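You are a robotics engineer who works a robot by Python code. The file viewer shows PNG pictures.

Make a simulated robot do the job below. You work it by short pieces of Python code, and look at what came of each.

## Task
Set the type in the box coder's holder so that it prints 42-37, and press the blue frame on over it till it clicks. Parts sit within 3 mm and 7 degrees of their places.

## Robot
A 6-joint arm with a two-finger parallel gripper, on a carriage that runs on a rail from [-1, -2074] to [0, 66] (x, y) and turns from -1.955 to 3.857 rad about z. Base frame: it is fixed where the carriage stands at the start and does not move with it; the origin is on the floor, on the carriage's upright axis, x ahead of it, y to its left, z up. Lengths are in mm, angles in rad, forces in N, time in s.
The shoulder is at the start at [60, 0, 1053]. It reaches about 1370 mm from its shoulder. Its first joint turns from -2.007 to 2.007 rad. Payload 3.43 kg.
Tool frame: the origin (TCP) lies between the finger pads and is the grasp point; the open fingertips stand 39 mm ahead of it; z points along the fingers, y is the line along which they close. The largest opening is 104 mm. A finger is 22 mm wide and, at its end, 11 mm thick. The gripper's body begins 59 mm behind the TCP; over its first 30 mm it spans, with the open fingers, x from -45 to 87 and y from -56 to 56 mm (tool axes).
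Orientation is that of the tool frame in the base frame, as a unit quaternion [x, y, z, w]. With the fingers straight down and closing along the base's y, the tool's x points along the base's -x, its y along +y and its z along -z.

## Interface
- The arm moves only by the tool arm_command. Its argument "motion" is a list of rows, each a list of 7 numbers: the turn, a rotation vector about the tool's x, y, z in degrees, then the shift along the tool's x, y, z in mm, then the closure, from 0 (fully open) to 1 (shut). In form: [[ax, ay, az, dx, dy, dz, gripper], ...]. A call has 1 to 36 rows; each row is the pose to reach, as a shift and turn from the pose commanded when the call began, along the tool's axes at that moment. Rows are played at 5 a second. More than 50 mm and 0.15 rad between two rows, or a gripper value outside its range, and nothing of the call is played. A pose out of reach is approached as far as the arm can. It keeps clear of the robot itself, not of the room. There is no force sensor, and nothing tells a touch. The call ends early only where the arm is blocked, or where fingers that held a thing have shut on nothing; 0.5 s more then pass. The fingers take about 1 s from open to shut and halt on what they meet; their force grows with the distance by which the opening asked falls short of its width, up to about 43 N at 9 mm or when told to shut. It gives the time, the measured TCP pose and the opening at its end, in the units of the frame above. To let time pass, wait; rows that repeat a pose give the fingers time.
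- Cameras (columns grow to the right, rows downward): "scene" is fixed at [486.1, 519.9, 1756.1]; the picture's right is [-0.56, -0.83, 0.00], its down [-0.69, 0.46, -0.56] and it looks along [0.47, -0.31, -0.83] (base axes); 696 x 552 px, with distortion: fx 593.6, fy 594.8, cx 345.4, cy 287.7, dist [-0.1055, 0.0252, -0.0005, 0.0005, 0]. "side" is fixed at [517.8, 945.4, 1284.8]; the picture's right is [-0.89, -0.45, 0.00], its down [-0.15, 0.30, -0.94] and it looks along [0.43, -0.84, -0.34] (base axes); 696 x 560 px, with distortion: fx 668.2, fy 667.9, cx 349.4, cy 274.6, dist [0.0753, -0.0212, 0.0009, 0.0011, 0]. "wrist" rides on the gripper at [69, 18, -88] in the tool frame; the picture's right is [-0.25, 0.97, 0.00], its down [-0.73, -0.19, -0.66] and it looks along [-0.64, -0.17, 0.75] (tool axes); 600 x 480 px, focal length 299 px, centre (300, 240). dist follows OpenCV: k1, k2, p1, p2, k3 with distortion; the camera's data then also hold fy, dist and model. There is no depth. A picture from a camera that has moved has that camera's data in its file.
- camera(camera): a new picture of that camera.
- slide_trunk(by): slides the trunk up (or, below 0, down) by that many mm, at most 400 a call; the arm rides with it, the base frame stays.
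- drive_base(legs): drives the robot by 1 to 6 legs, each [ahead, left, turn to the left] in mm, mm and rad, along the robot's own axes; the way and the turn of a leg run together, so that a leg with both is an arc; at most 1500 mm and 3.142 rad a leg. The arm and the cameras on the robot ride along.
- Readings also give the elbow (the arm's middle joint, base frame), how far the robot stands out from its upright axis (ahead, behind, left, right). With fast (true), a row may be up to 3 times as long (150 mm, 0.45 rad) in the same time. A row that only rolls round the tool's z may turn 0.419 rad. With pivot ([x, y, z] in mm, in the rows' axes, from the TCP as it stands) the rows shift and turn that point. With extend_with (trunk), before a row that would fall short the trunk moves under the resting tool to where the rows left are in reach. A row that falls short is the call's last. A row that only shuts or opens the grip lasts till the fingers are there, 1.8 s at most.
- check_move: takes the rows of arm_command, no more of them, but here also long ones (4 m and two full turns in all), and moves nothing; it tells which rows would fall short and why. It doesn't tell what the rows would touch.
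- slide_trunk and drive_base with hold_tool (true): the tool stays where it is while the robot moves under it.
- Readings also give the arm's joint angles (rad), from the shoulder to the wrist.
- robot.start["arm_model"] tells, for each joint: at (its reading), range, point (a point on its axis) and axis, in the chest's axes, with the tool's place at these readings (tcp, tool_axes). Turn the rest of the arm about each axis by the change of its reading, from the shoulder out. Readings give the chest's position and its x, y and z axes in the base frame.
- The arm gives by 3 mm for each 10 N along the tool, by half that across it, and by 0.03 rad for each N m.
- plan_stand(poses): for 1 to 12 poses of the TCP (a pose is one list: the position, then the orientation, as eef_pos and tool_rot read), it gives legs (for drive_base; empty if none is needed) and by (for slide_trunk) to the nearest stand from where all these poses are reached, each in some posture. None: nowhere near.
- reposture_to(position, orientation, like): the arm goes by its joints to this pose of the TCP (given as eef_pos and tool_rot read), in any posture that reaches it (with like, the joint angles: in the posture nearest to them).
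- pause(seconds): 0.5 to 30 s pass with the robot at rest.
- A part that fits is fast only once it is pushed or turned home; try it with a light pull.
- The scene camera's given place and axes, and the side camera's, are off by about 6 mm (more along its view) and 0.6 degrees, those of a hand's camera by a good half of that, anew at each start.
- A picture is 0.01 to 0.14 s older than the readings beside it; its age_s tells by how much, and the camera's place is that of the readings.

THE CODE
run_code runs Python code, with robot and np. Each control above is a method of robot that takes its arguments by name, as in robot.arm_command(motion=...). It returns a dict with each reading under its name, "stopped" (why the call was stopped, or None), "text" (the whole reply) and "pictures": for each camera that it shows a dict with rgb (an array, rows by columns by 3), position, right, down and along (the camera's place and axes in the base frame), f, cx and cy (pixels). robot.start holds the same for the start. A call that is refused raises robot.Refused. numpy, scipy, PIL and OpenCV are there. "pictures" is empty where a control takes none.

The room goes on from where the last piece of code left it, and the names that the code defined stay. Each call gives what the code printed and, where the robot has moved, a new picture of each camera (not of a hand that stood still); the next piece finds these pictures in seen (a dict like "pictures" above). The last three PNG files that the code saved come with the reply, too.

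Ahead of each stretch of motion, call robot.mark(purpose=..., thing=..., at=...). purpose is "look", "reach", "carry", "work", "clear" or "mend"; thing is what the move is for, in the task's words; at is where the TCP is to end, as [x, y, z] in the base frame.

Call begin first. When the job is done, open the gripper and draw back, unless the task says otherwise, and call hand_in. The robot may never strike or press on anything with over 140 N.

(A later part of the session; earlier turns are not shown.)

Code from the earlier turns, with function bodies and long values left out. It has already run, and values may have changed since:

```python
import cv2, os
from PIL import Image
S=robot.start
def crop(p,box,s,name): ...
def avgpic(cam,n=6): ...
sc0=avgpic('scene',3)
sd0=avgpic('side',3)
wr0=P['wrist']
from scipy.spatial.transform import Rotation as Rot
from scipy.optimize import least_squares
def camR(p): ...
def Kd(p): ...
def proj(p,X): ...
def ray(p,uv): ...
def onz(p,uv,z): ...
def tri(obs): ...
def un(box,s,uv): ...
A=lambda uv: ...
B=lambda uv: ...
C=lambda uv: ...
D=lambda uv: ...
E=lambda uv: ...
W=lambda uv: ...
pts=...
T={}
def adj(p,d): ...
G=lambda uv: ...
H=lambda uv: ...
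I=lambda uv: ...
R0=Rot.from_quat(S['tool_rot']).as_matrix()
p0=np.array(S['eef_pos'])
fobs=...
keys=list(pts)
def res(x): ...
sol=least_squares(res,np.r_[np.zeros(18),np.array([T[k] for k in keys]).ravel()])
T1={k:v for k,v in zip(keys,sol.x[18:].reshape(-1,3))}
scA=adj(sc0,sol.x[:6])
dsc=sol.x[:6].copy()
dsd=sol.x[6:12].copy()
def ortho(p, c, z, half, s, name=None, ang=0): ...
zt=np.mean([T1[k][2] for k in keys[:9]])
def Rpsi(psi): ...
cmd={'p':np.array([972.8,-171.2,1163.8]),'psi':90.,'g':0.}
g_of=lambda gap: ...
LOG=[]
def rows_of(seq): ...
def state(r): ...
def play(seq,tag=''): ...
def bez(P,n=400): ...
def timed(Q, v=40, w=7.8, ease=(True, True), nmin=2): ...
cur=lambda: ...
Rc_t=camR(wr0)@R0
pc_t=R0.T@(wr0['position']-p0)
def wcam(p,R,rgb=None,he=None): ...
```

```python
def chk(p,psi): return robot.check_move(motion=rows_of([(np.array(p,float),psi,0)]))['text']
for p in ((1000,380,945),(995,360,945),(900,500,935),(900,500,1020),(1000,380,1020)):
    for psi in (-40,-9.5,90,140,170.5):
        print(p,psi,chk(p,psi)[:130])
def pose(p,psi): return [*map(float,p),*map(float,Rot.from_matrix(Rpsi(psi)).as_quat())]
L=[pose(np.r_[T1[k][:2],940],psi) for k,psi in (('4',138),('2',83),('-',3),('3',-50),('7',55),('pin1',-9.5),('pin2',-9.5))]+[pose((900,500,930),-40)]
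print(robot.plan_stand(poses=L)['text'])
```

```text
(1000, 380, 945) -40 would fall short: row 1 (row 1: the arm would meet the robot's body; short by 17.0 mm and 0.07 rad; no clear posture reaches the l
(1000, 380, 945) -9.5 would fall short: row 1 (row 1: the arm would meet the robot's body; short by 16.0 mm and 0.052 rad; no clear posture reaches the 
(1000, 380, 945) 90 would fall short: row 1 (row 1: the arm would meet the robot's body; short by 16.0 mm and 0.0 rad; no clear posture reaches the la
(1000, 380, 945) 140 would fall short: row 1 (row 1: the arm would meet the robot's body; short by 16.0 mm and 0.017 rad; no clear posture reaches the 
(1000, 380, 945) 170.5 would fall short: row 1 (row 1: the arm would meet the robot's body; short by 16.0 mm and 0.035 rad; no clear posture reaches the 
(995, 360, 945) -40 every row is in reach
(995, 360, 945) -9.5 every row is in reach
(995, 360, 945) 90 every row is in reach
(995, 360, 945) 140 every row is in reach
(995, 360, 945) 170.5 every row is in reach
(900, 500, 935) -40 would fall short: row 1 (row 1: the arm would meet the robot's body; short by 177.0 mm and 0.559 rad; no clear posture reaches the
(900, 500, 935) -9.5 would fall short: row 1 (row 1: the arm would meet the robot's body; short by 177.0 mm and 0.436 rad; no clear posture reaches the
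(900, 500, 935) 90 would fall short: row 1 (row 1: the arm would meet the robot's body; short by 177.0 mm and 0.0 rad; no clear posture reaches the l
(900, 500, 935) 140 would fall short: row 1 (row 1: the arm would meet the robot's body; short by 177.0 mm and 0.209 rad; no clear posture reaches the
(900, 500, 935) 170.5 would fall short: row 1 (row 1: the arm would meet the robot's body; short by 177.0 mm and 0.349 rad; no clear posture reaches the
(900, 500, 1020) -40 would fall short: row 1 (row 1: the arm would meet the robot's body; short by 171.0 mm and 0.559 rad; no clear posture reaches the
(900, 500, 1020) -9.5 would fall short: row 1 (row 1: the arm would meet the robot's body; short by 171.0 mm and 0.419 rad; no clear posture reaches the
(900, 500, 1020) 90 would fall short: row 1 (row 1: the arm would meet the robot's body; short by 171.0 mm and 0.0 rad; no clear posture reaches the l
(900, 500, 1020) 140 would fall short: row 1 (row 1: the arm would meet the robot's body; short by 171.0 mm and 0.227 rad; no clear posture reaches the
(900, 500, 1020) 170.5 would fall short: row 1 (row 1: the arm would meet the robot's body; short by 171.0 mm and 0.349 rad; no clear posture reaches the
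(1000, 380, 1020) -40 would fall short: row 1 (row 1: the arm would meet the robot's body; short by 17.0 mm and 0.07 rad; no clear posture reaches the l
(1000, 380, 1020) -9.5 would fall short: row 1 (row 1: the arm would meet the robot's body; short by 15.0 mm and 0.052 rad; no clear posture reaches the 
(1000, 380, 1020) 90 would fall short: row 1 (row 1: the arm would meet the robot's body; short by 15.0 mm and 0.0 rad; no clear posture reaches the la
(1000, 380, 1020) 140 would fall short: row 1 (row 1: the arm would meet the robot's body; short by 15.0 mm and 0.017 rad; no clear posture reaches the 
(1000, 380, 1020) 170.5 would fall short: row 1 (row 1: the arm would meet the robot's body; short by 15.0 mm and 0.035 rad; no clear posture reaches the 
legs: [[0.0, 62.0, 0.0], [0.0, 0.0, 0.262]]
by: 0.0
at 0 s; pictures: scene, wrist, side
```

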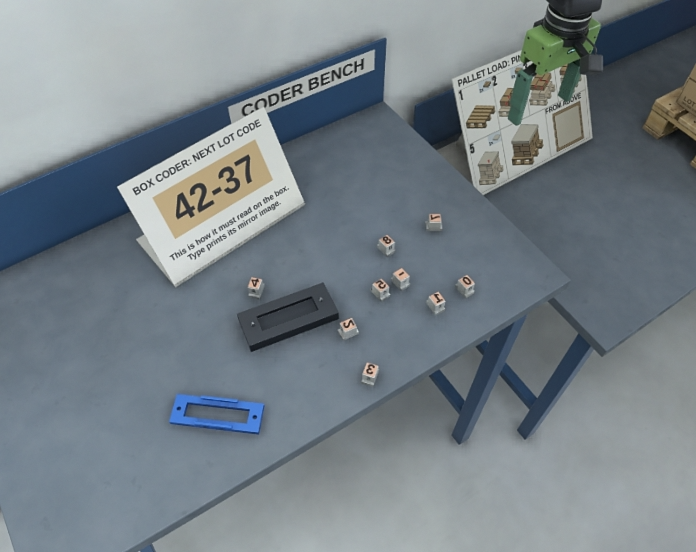

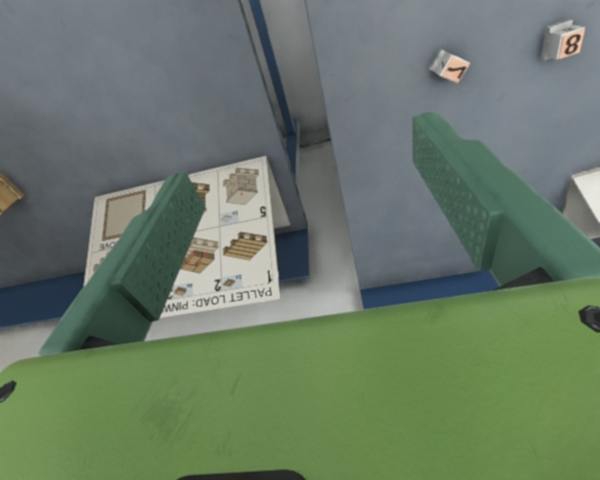

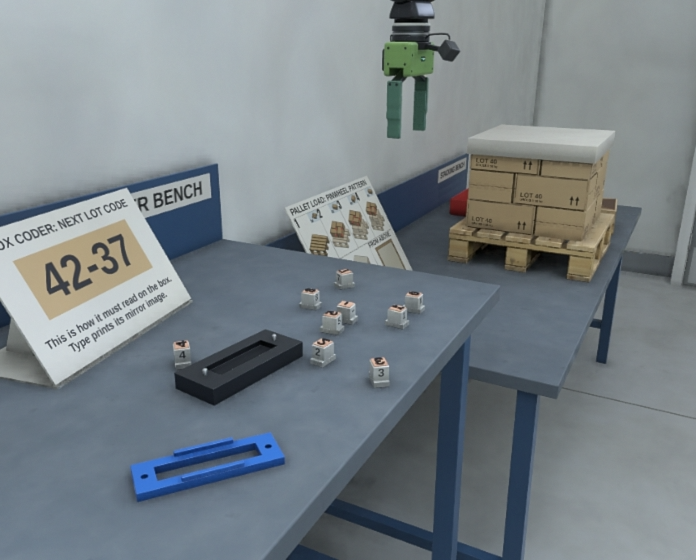

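```python
robot.mark(purpose='reach',thing='type 4',at=[1071,338,945])
r=robot.drive_base(legs=[[0,0,0.33]]); print(r['text'])
V=[]
def snap(tag,cams=('wrist','scene','side'),n=2):
    d=dict(tag=tag)
    for c in cams:
        rs=[robot.camera(camera=c) for i in range(n)]
        p=dict(rs[-1]['pictures'][c]); p['rgb']=np.clip(np.mean([q['pictures'][c]['rgb'].astype(float) for q in rs],0)+.5,0,255).astype(np.uint8); d[c]=p
    d['r']=rs[-1]; V.append(d); return d
v=snap('turned'); print(v['r']['text']); print({a:b for a,b in v['wrist'].items() if a!='rgb'})
r_turn=r
```

```text
t: 1.7
eef_pos: [976.8, 147.8, 1165.0]
tool_rot: [-0.161, 0.987, 0.001, -0.001]
finger_gap: 104.1
joint angles: [0.185, 0.73, 0.0, 1.292, 0.0, 1.121, -0.185]
elbow: [546.7, 86.6, 1534.1]
trunk travel left (down, up): [-668.0, 322.0]
robot x, y, heading: [-1.4, -0.2, 0.324]
stands out: [1033.0, 862.0, 394.0, 2227.0]
chest position: [-0.2, -0.2, 1053.6]
chest axes: [[0.948, 0.3184, 0.0], [-0.3184, 0.948, 0.0], [0.0, 0.0, 1.0]]
taken
{'position': array([ 906.6,  142.7, 1252.4]), 'right': array([-0.07,  1.  , -0.  ]), 'down': array([0.75, 0.05, 0.66]), 'along': array([ 0.66,  0.04, -0.75]), 'f': 299.0, 'cx': 300.0, 'cy': 240.0, 'age_s': 0.031}
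at 2 s; pictures: scene, wrist, side
```

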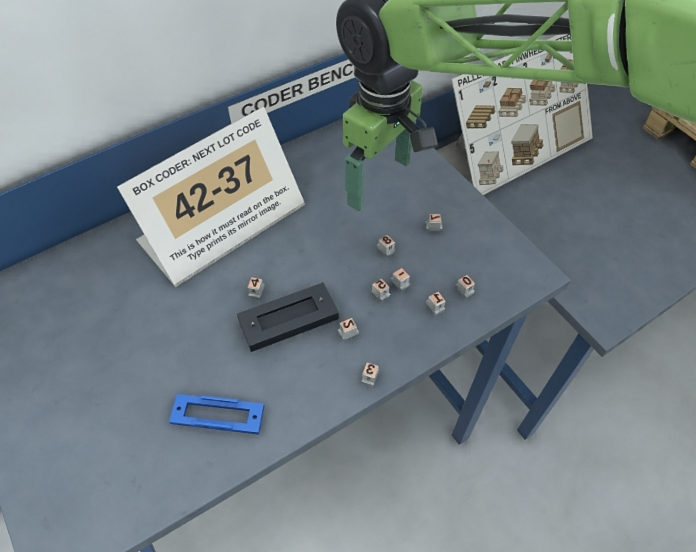

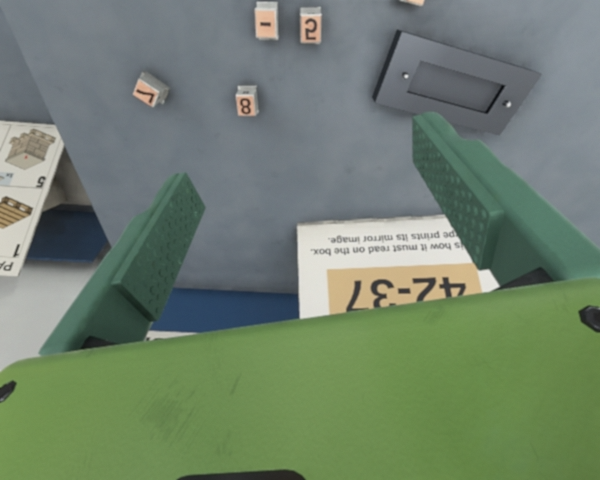

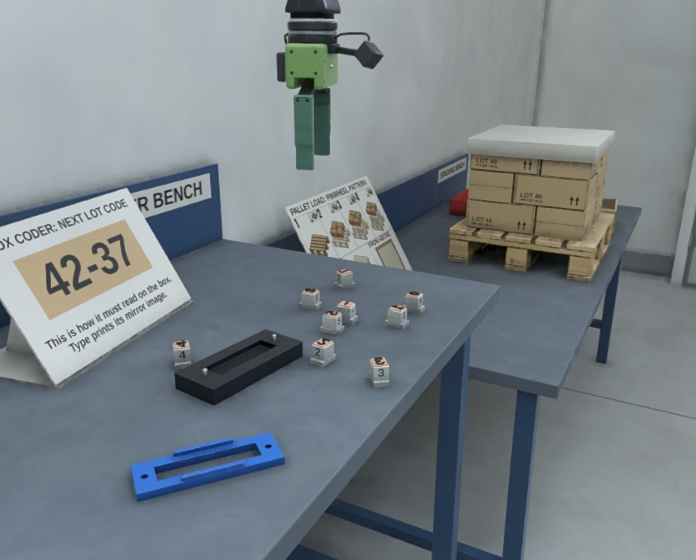

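```python
np.set_printoptions(precision=3)
hd=np.arctan2(.3184,.948); Rz=Rot.from_rotvec([0,0,hd]).as_matrix()
pA=np.array([972.8,-171.2,110.8])+[-.2,-.3,1053.6]; pB=Rz@np.array([972.8,-171.2,110.8])+[-.2,-.2,1053.6]
for w,p,psi in((wr0,pA,90),(V[0]['wrist'],pB,90+np.degrees(hd))):
    print((camR(w)@Rpsi(psi)).round(4).tolist(),Rpsi(psi).T@(w['position']-p))
cmd.update(p=pB,psi=90+np.degrees(hd),g=0.)
for k,psi in (('4',138),('2',83),('-',3),('3',-50),('7',55),('pin1',-9.5),('pin2',-9.5),('fh1',-40)):
    print(k,chk(np.r_[T1[k][:2],940],psi))
end=np.array([1071,338,1005,138,g_of(46)])
seq=timed(bez([cur(),[1060,316,1085,136,g_of(46)],end]),v=42)
print(len(seq))
r=play(seq,'hover4'); v=snap('hover4'); print(r['text'])
```

```text
[[-0.2533, 0.9674, 0.0003], [-0.728, -0.1904, -0.6586], [-0.637, -0.1671, 0.7525]] [ 68.4  18.7 -87.7]
[[-0.2541, 0.9672, 0.0], [-0.729, -0.1915, -0.6572], [-0.6356, -0.167, 0.7537]] [ 67.692  17.95  -88.   ]
4 every row is in reach
2 every row is in reach
- every row is in reach
3 every row is in reach
7 every row is in reach
pin1 every row is in reach
pin2 every row is in reach
fh1 every row is in reach
9
0 hover4 t 4.0 stopped None pos [1071.3  336.8 1004.3] err [ 0.3 -1.2 -0.7] rot err [ 0.303 -0.116  0.158] gap 45.4 []
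t: 4.0
eef_pos: [1071.3, 336.8, 1004.3]
tool_rot: [-0.408, 0.913, 0.002, 0.002]
finger_gap: 45.4
joint angles: [0.021, 1.051, 0.0, 0.925, 0.003, 1.164, -0.538]
elbow: [648.5, 204.9, 1354.6]
joints allow a turn about the tool's z of: [3.491, -2.443]
trunk travel left (down, up): [-668.0, 322.0]
robot x, y, heading: [-1.4, -0.2, 0.324]
stands out: [1175.0, 863.0, 394.0, 2227.0]
chest position: [-0.3, -0.3, 1053.6]
chest axes: [[0.9478, 0.3188, 0.0001], [-0.3188, 0.9478, 0.0], [-0.0001, 0.0, 1.0]]
at 4 s; pictures: scene, wrist, side
```

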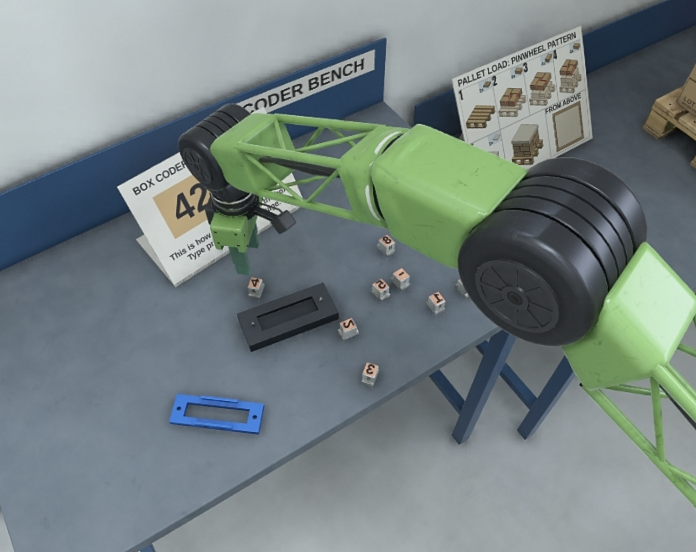

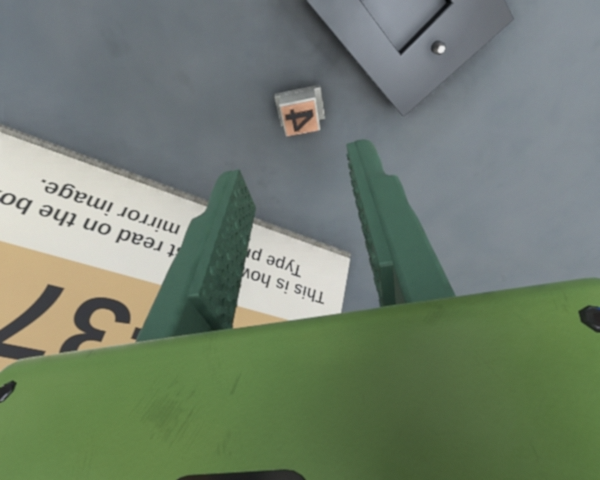

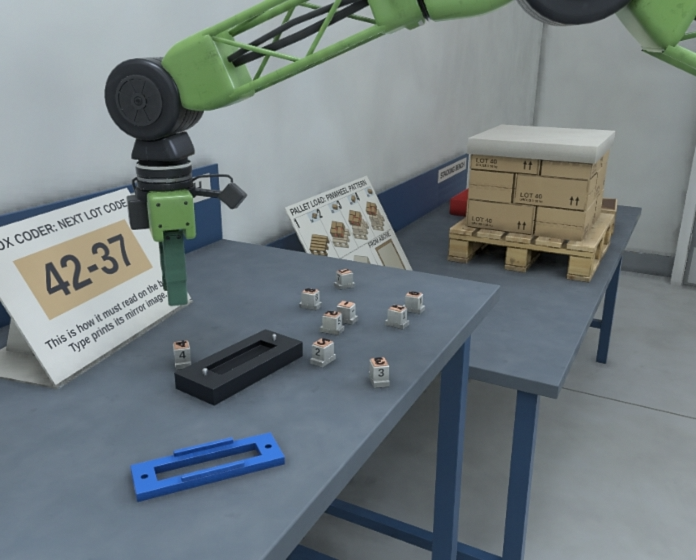

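```python
crop(V[1]['wrist'],(220,70,400,220),7,'a.png')
crop(V[1]['wrist'],(300,0,520,120),6,'b.png')
crop(V[0]['wrist'],(365,20,550,140),7,'c.png')
```

```text
at 4 s; pictures: a.png, b.png, c.png
```

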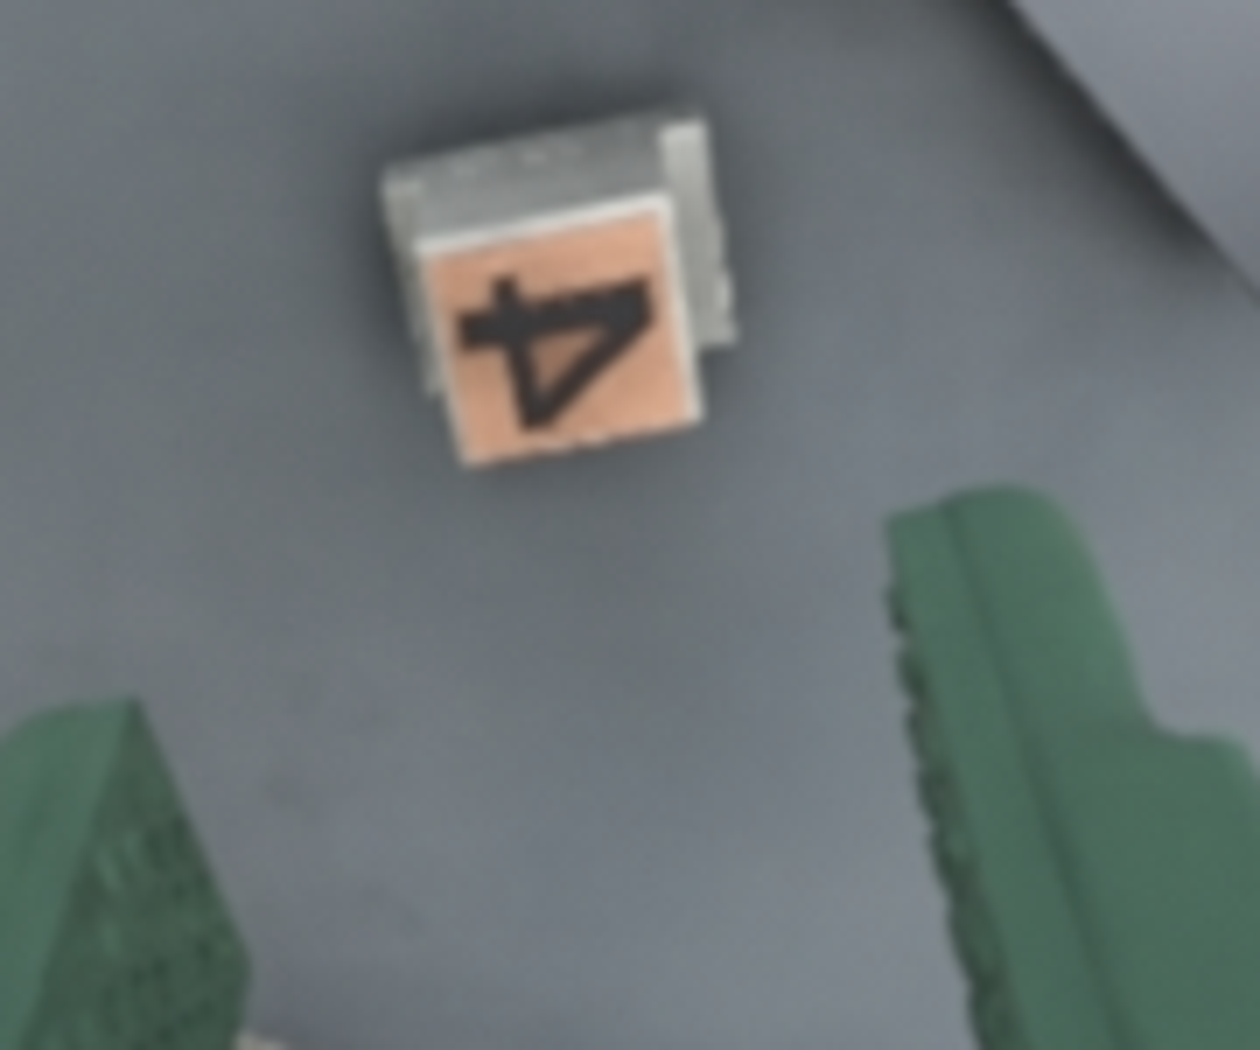

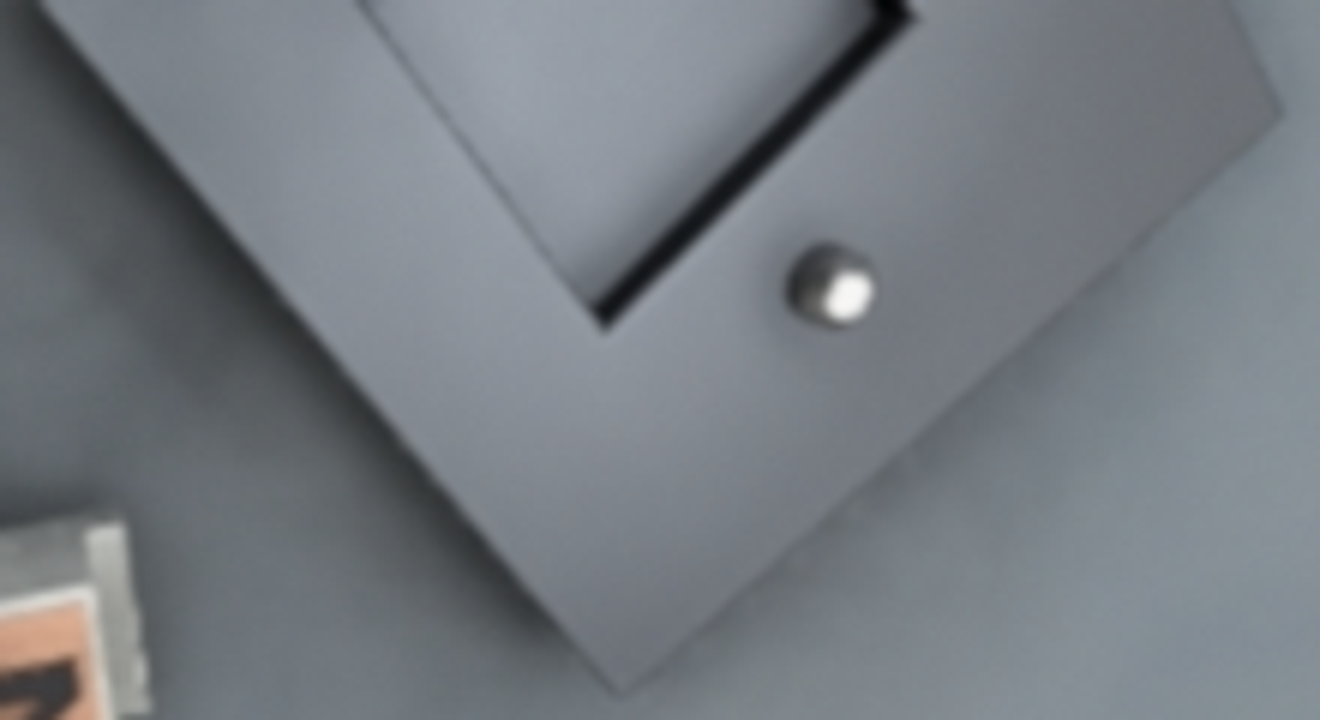

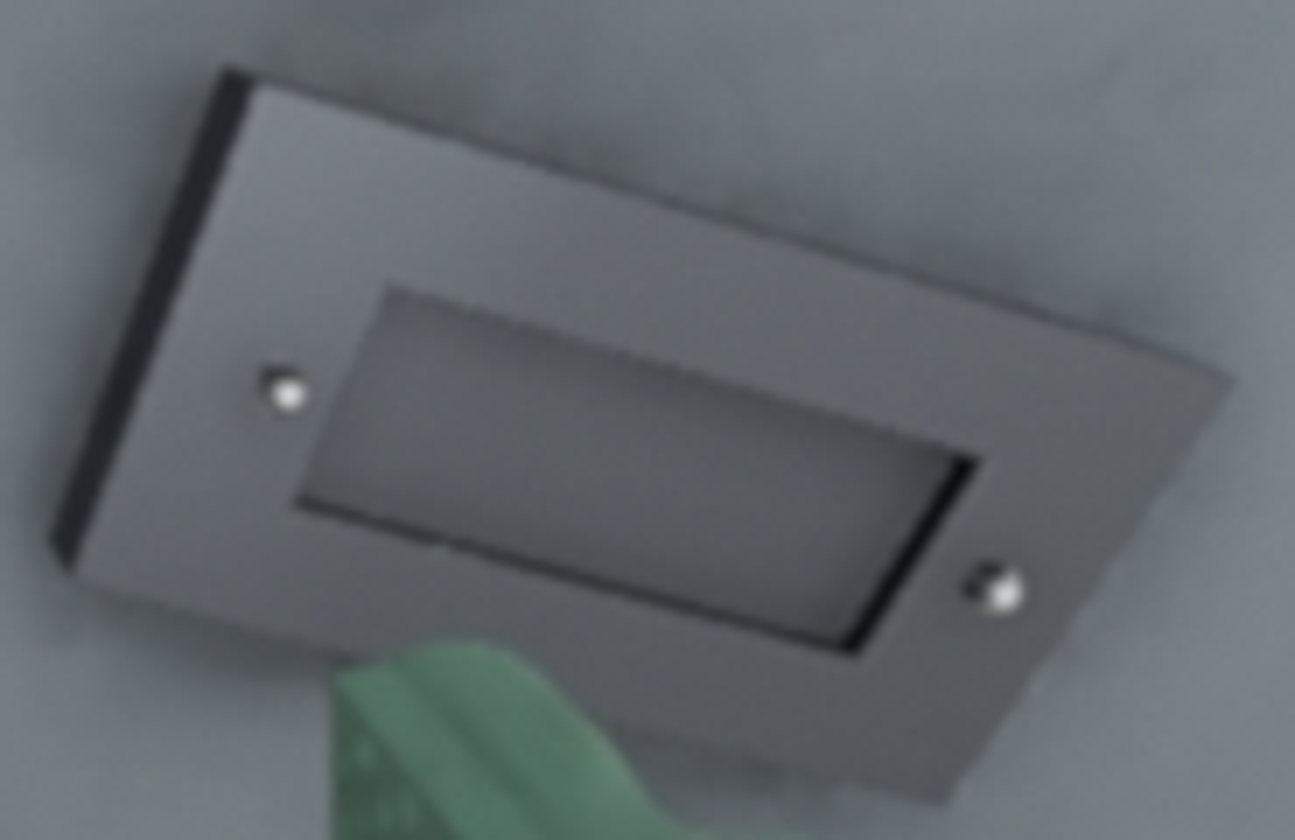

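```python
crop(V[1]['side'],(140,220,220,375),7,'a.png')
crop(V[0]['side'],(275,60,350,180),8,'b.png')
crop(V[0]['scene'],(330,110,430,220),8,'c.png')
```

```text
at 4 s; pictures: a.png, b.png, c.png
```

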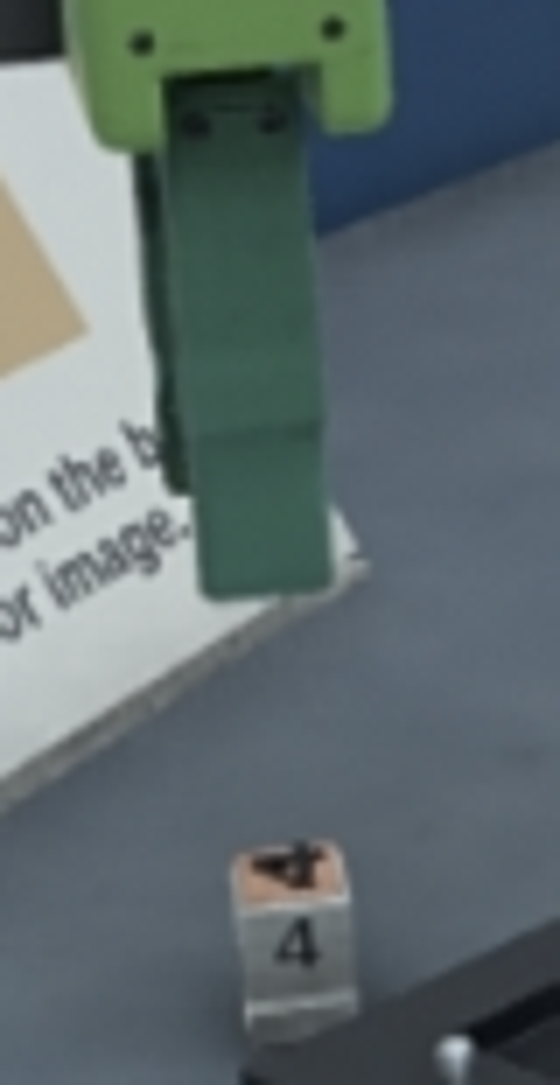

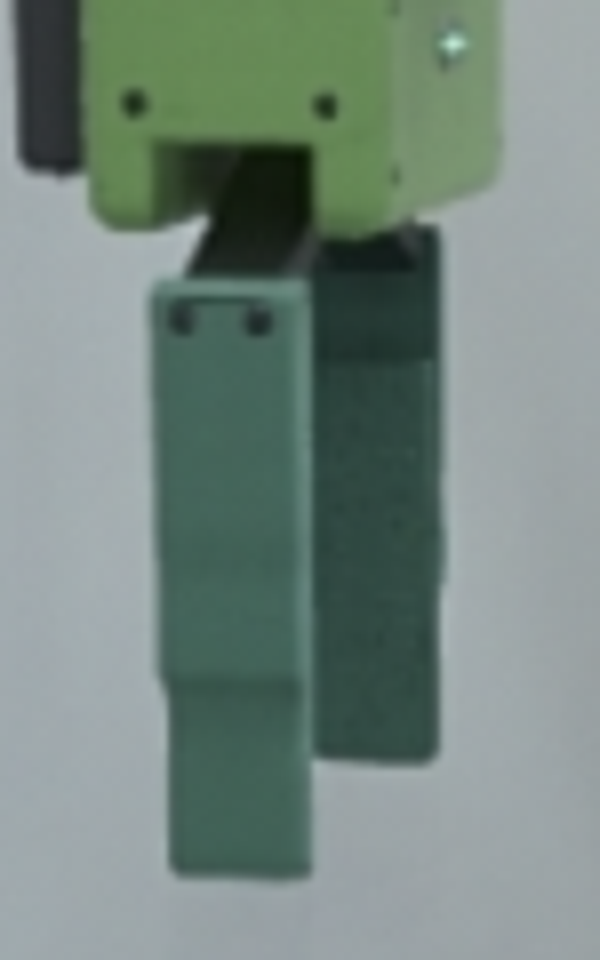

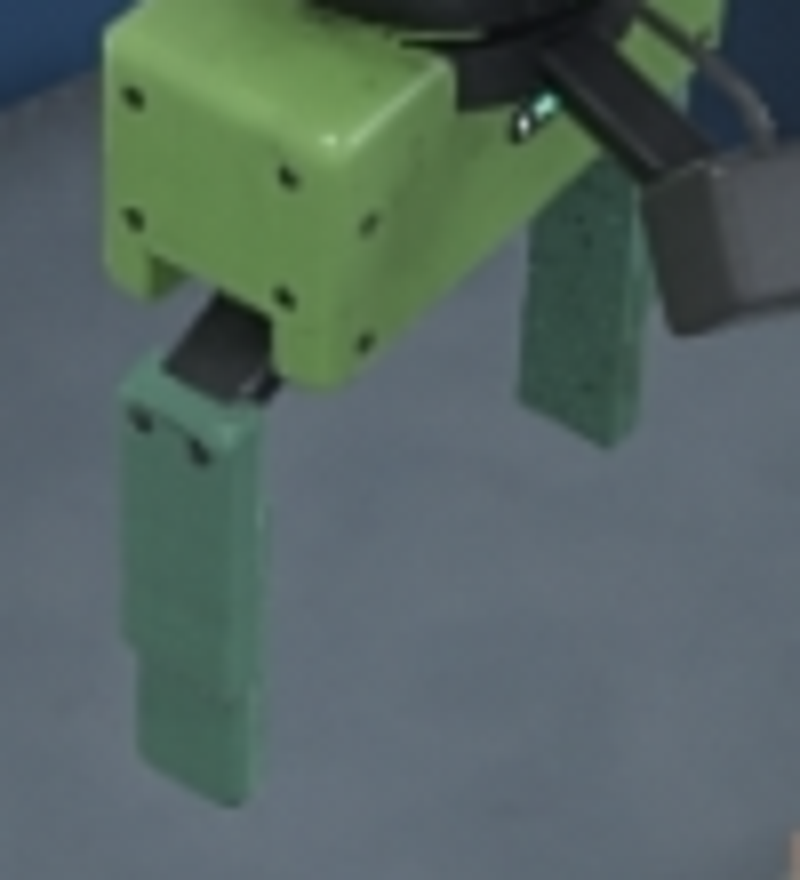

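```python
V.insert(0,dict(tag='start',wrist=wr0,scene=sc0,side=sd0,st=S)); V[1]['st']=r_turn; V[2]['st']=LOG[0]['r']
def fk(r):
    m=S['arm_model']; q=np.array(r['joint angles'])-m['at']; p=np.array(m['tcp'],float); R=np.array(m['tool_axes'],float).T
    for i in range(6,-1,-1):
        a=np.array(m['axis'][i],float)
        if not a.any(): continue
        Q=Rot.from_rotvec(a/np.linalg.norm(a)*q[i]).as_matrix(); c=np.array(m['point'][i]); p=Q@(p-c)+c; R=Q@R
    Cx=np.array(r['chest axes']).T; return Cx@p+r['chest position'],Cx@R
for v in V:
    p,R=state(v['st']); print(R.T@(v['wrist']['position']-p),np.degrees(Rot.from_matrix((camR(v['wrist'])@R).T@Rc_t).as_rotvec()),'fk',fk(v['st'])[0]-p,np.degrees(Rot.from_matrix(fk(v['st'])[1]@R.T).as_rotvec()))
PR={}  # name -> (value, prior mean, prior sd)
def par(n,val,sd): val=np.atleast_1d(np.array(val,float)); PR[n]=[val.copy(),val.copy(),np.ones_like(val)*np.array(sd,float)]
par('scene',np.zeros(6),[5,5,5,.5,.5,.5]); par('side',np.zeros(6),[5,5,5,.5,.5,.5]); par('he',np.zeros(6),[3,3,3,.3,.3,.3])
PR['scene'][0][:]=dsc; PR['side'][0][:]=dsd
par('zt',879,20); par('H',[990,320,-9.5],20); par('Hd',[160,67,21.5,103,30,6,61.5,7],10)  # L,W,h,pocket L,W,depth,pin offset,pin height
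par('Td',[20,22,27,29,6],5) # width, body depth, height, flange depth, flange height
for k,a in zip('78-523104',(55,0,3,0,83,-50,0,0,138)): par('T'+k,[*T1[k][:2],a],20)
par('fw',10.5,1); par('tip',[39,0.2],[.7,.2]); par('fy',0,.5)
def addview(i): par('v%d'%i,np.zeros(6),[.45,.45,.45,.1,.1,.1])
for i in range(3): addview(i)
def tool(q,i):
    p,R=V[i].setdefault('pR',state(V[i]['st'])); d=q['v%d'%i]; return p+d[:3],Rot.from_rotvec(np.radians(d[3:])).as_matrix()@R
def cam(q,c):
    if c=='scene': return adj(sc0,q['scene'])
    if c=='side': return adj(sd0,q['side'])
    return wcam(*tool(q,c),V[c]['wrist']['rgb'],q['he'])
def loc(ps,a,b,z):
    # a: along heading+90 (row direction), b: along heading (glyph top)
    t=np.radians(ps[2]); return np.array([ps[0]+b*np.cos(t)-a*np.sin(t),ps[1]+b*np.sin(t)+a*np.cos(t),z])
hc=lambda sa,sb,top=1:(lambda q:loc(q['H'],sa*q['Hd'][0]/2,sb*q['Hd'][1]/2,q['zt'][0]+top*q['Hd'][2]))
pc=lambda sa,sb,bot=0:(lambda q:loc(q['H'],sa*q['Hd'][3]/2,sb*q['Hd'][4]/2,q['zt'][0]+q['Hd'][2]-bot*q['Hd'][5]))
pin=lambda sa:(lambda q:loc(q['H'],sa*q['Hd'][6],0,q['zt'][0]+q['Hd'][2]+q['Hd'][7]))
tc=lambda k,sa,sb:(lambda q:loc(q['T'+k],sa*q['Td'][0]/2,sb*q['Td'][1]/2,q['zt'][0]+q['Td'][2]))
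fc=lambda k,sa,sb,top=1:(lambda q:loc(q['T'+k],sa*q['Td'][0]/2,sb*q['Td'][3]/2,q['zt'][0]+top*q['Td'][4]))
tipz=lambda q,gap:q['tip'][0]-q['tip'][1]*(104-gap)
def ft(i,sx,sy,out=0):
    def f(q):
        g=V[i]['st']['finger_gap']; p,R=tool(q,i); return p+R@np.array([sx*q['fw'][0],sy*(g/2+q['fy'][0]+out),tipz(q,g)])
    return f
OB=[]
def ob(c,f,uv,sd=.4,n=''): OB.append((c,f,np.array(uv,float),sd,n))
fm={'hA':hc(1,1),'hB':hc(-1,1),'hC':hc(-1,-1),'hD':hc(1,-1),'hDb':hc(1,-1,0),'hCb':hc(-1,-1,0),'hBb':hc(-1,1,0),'pA':pc(1,1),'pB':pc(-1,1),'pC':pc(-1,-1),'pD':pc(1,-1),'pin1':pin(1),'pin2':pin(-1)}
for k in '78-523104': fm[k]=tc(k,0,0)
for k in fm:
    if k in pts:
        s=1 if k=='pD' else .4
        ob('scene',fm[k],pts[k][0],s,k); ob('side',fm[k],pts[k][1],s,k)
ob('side',pc(-1,1,1),D((706,207)),.5,'pBb'); ob('scene',fm['pA'],C((509,284)),.4,'pA'); ob('side',hc(1,1,0),D((110,517)),.4,'hAb')
for s,uv in (((1,-1),(250,328)),((1,1),(363,377)),((-1,1),(290,502)),((-1,-1),(180,455))): ob(0,tc('7',*s),W(uv),.5,'7c')
ob(0,fm['8'],W((968,262)),.5,'8')
J=lambda uv:un((365,20),7,uv); K_=lambda uv:un((220,70),7,uv); L_=lambda uv:un((300,0),6,uv)
for k,uv in dict(hC=(256,80),hCb=(224,65),hB=(73,575),hBb=(48,540),hD=(1238,378),hA=(945,808),pC=(388,284),pB=(291,506),pA=(857,659),pD=(981,458),pin2=(289,394),pin1=(1004,594)).items(): ob(1,fm[k],J(uv),.4,k)
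for k,uv in dict(hA=(622,698),hD=(1284,112),pA=(605,333),pD=(920,17),pin1=(846,295)).items(): ob(2,fm[k],L_(uv),.4,k)
ob(2,pc(1,1,1),L_((588,305)),.7,'pAb'); ob(2,pc(1,-1,1),L_((876,15)),.7,'pDb')
for s,uv in (((1,-1),(415,242)),((1,1),(668,192)),((-1,1),(703,421)),((-1,-1),(463,469))): ob(2,tc('4',*s),K_(uv),.4,'4c')
for s,uv in (((1,-1),(383,184)),((1,1),(705,121)),((-1,1),(738,341)),((-1,-1),(428,396))): ob(2,fc('4',*s),K_(uv),.5,'4f')
for s,uv in (((1,1),(884,517)),((1,-1),(139,694)),((-1,-1),(252,965))): ob(2,ft(2,*s),K_(uv),.5,'tip')
for c,t,uv in fobs: ob(('scene','side',0)[c],ft(0,np.sign(t[0]),np.sign(t[1]),abs(t[1])-52),uv,.5 if c==2 else .8,'tip0')
M=lambda uv:un((140,220),7,uv); N=lambda uv:un((275,60),8,uv); O=lambda uv:un((330,110),8,uv)
ob('side',ft(2,-1,1,11),M((200,604)),.8,'tip2'); ob('side',ft(2,1,1,11),M((336,594)),.8,'tip2'); ob('side',ft(2,-1,-1),M((166,496)),.8,'tip2')
ob('side',ft(1,-1,1,11),N((169,879)),.8,'tip1'); ob('side',ft(1,1,1,11),N((308,883)),.8,'tip1'); ob('side',ft(1,1,-1),N((432,767)),.8,'tip1')
ob('scene',ft(1,-1,1,11),O((135,760)),.8,'tip1'); ob('scene',ft(1,1,1,11),O((236,812)),.8,'tip1'); ob('scene',ft(1,-1,-1),O((518,403)),.8,'tip1'); ob('scene',ft(1,1,-1),O((610,450)),.8,'tip1')
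EX=[]
def Q(): return {k:v[0] for k,v in PR.items()}
def solve(free=None,show=True):
    free=free or list(PR); idx=np.cumsum([0]+[len(PR[k][0]) for k in free]); base=Q()
    mu=np.concatenate([PR[k][1] for k in free]); sd=np.concatenate([PR[k][2] for k in free])
    def mk(x): q=dict(base); q.update({k:x[idx[i]:idx[i+1]] for i,k in enumerate(free)}); return q
    cs=list(dict.fromkeys(o[0] for o in OB)); grp={c:[o for o in OB if o[0]==c] for c in cs}
    def rs(x):
        q=mk(x); out=[]
        for c in cs:
            g=grp[c]; out.append(((proj(cam(q,c),[o[1](q) for o in g])-[o[2] for o in g])/np.array([o[3] for o in g])[:,None]).ravel())
        return np.concatenate(out+[np.atleast_1d(f(q)) for f in EX]+[(x-mu)/sd])
    s=least_squares(rs,np.concatenate([PR[k][0] for k in free]),loss='soft_l1',f_scale=2,x_scale=np.minimum(sd,1),ftol=1e-6)
    q=mk(s.x); e=np.sqrt(np.diag(np.linalg.inv(s.jac.T@s.jac)))
    for i,k in enumerate(free):
        PR[k][0]=q[k].copy()
        if show is True or (show and k in show): print(k,q[k].round(2),'+-',e[idx[i]:idx[i+1]].round(2))
    al=[o for c in cs for o in grp[c]]; rr=s.fun[:2*len(al)].reshape(-1,2)
    print('rms',np.sqrt((rr**2).mean()).round(2),[(o[0],o[4],(x*o[3]).round(1).tolist()) for o,x in zip(al,rr) if np.abs(x).max()>2.3])
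solve()
```

```text
[ 68.223  18.6   -88.437] [0. 0. 0.] fk [-0.023  0.235 -0.264] [0.009 0.188 0.   ]
[ 68.326  17.673 -87.247] [ 0.086 -0.112  0.008] fk [-0.404 -0.248 -1.464] [-0.109 -0.059  0.036]
[ 67.91   18.821 -87.822] [0.008 0.18  0.027] fk [-0.191  0.285 -1.267] [-0.126  0.062 -0.013]
scene [ 2.53  2.27 -2.77  0.1  -0.24  0.76] +- [2.78 2.67 2.48 0.15 0.17 0.12]
side [ 1.1  -5.89  1.36 -0.24  0.32  0.06] +- [2.53 1.68 2.05 0.09 0.13 0.12]
he [-3.51 -0.42 -1.34  0.12 -0.17 -0.21] +- [0.46 0.4  0.84 0.13 0.14 0.1 ]
zt [881.24] +- [1.04]
H [987.64 318.12  -9.16] +- [0.5  0.49 0.11]
Hd [158.79  67.16  20.97 100.49  30.74   7.93  60.95   7.24] +- [0.4  0.25 0.38 0.35 0.22 0.73 0.23 0.35]
Td [19.69 21.88 27.42 29.92  8.78] +- [0.2  0.25 0.47 0.38 0.81]
T7 [1015.38  -17.87   57.64] +- [0.73 0.67 0.96]
T8 [1020.16   90.01    0.  ] +- [ 0.75  0.76 20.  ]
T- [944.33 113.13   3.  ] +- [ 0.75  0.86 20.  ]
T5 [945.49 156.17   0.  ] +- [ 0.74  0.83 20.  ]
T2 [910.47 245.77  83.  ] +- [ 0.74  0.82 20.  ]
T3 [821.82 262.28 -50.  ] +- [ 0.71  0.84 20.  ]
T1 [870.64  91.31  -0.  ] +- [ 0.73  0.91 20.  ]
T0 [870.11  26.22  -0.  ] +- [ 0.77  0.98 20.  ]
T4 [1068.24  336.5   134.23] +- [0.56 0.51 0.38]
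fw [10.51] +- [0.1]
tip [39.05  0.18] +- [0.68 0.01]
fy [0.59] +- [0.19]
v0 [-0.36 -0.11  0.35  0.1   0.02  0.03] +- [0.46 0.44 0.44 0.1  0.09 0.09]
v1 [ 0.25 -0.1  -0.44 -0.08 -0.06  0.04] +- [0.39 0.39 0.43 0.09 0.09 0.09]
v2 [ 0.07  0.25  0.08 -0.01 -0.01 -0.01] +- [0.41 0.43 0.4  0.1  0.09 0.09]
rms 0.66 []
at 4 s; pictures: none, as the robot has not moved
```

```python
def look(tag):
    v=snap(tag); v['st']=LOG[-1]['r']; v['cmd']=dict(cmd); addview(len(V)-1)
    p,R=state(v['st']); p2,R2=fk(v['st']); R3=camR(v['wrist']).T@Rc_t; p3=v['wrist']['position']-R3@pc_t
    print('view',len(V)-1,'fk-cmd',p2-cmd['p'],'cam-cmd',p3-cmd['p'],np.degrees(Rot.from_matrix(R3@Rpsi(cmd['psi']).T).as_rotvec()))
    return len(V)-1
q=Q(); g=loc(q['T4'],2.5,0,919.5)
seq=timed(bez([cur(),[g[0],g[1]+.5,965,134.2,g_of(46)],[g[0],g[1]+.5,g[2],134.2,g_of(42)]]),v=26)
print(len(seq)); r=play(seq,'at4'); i=look('at4')
crop(V[i]['wrist'],(220,100,400,250),7,'a.png'); crop(V[i]['side'],(150,300,230,390),9,'b.png')
```

```text
6
1 at4 t 5.7 stopped None pos [1067.9  335.6  921.1] err [1.451 0.341 1.6  ] rot err [ 0.149 -0.063  0.105] gap 42.3 []
view 3 fk-cmd [ 1.462 -1.435 -0.061] cam-cmd [ 1.586 -0.398 -0.806] [0.12  0.132 0.229]
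at 6 s; pictures: scene, wrist, side, a.png, b.png
```

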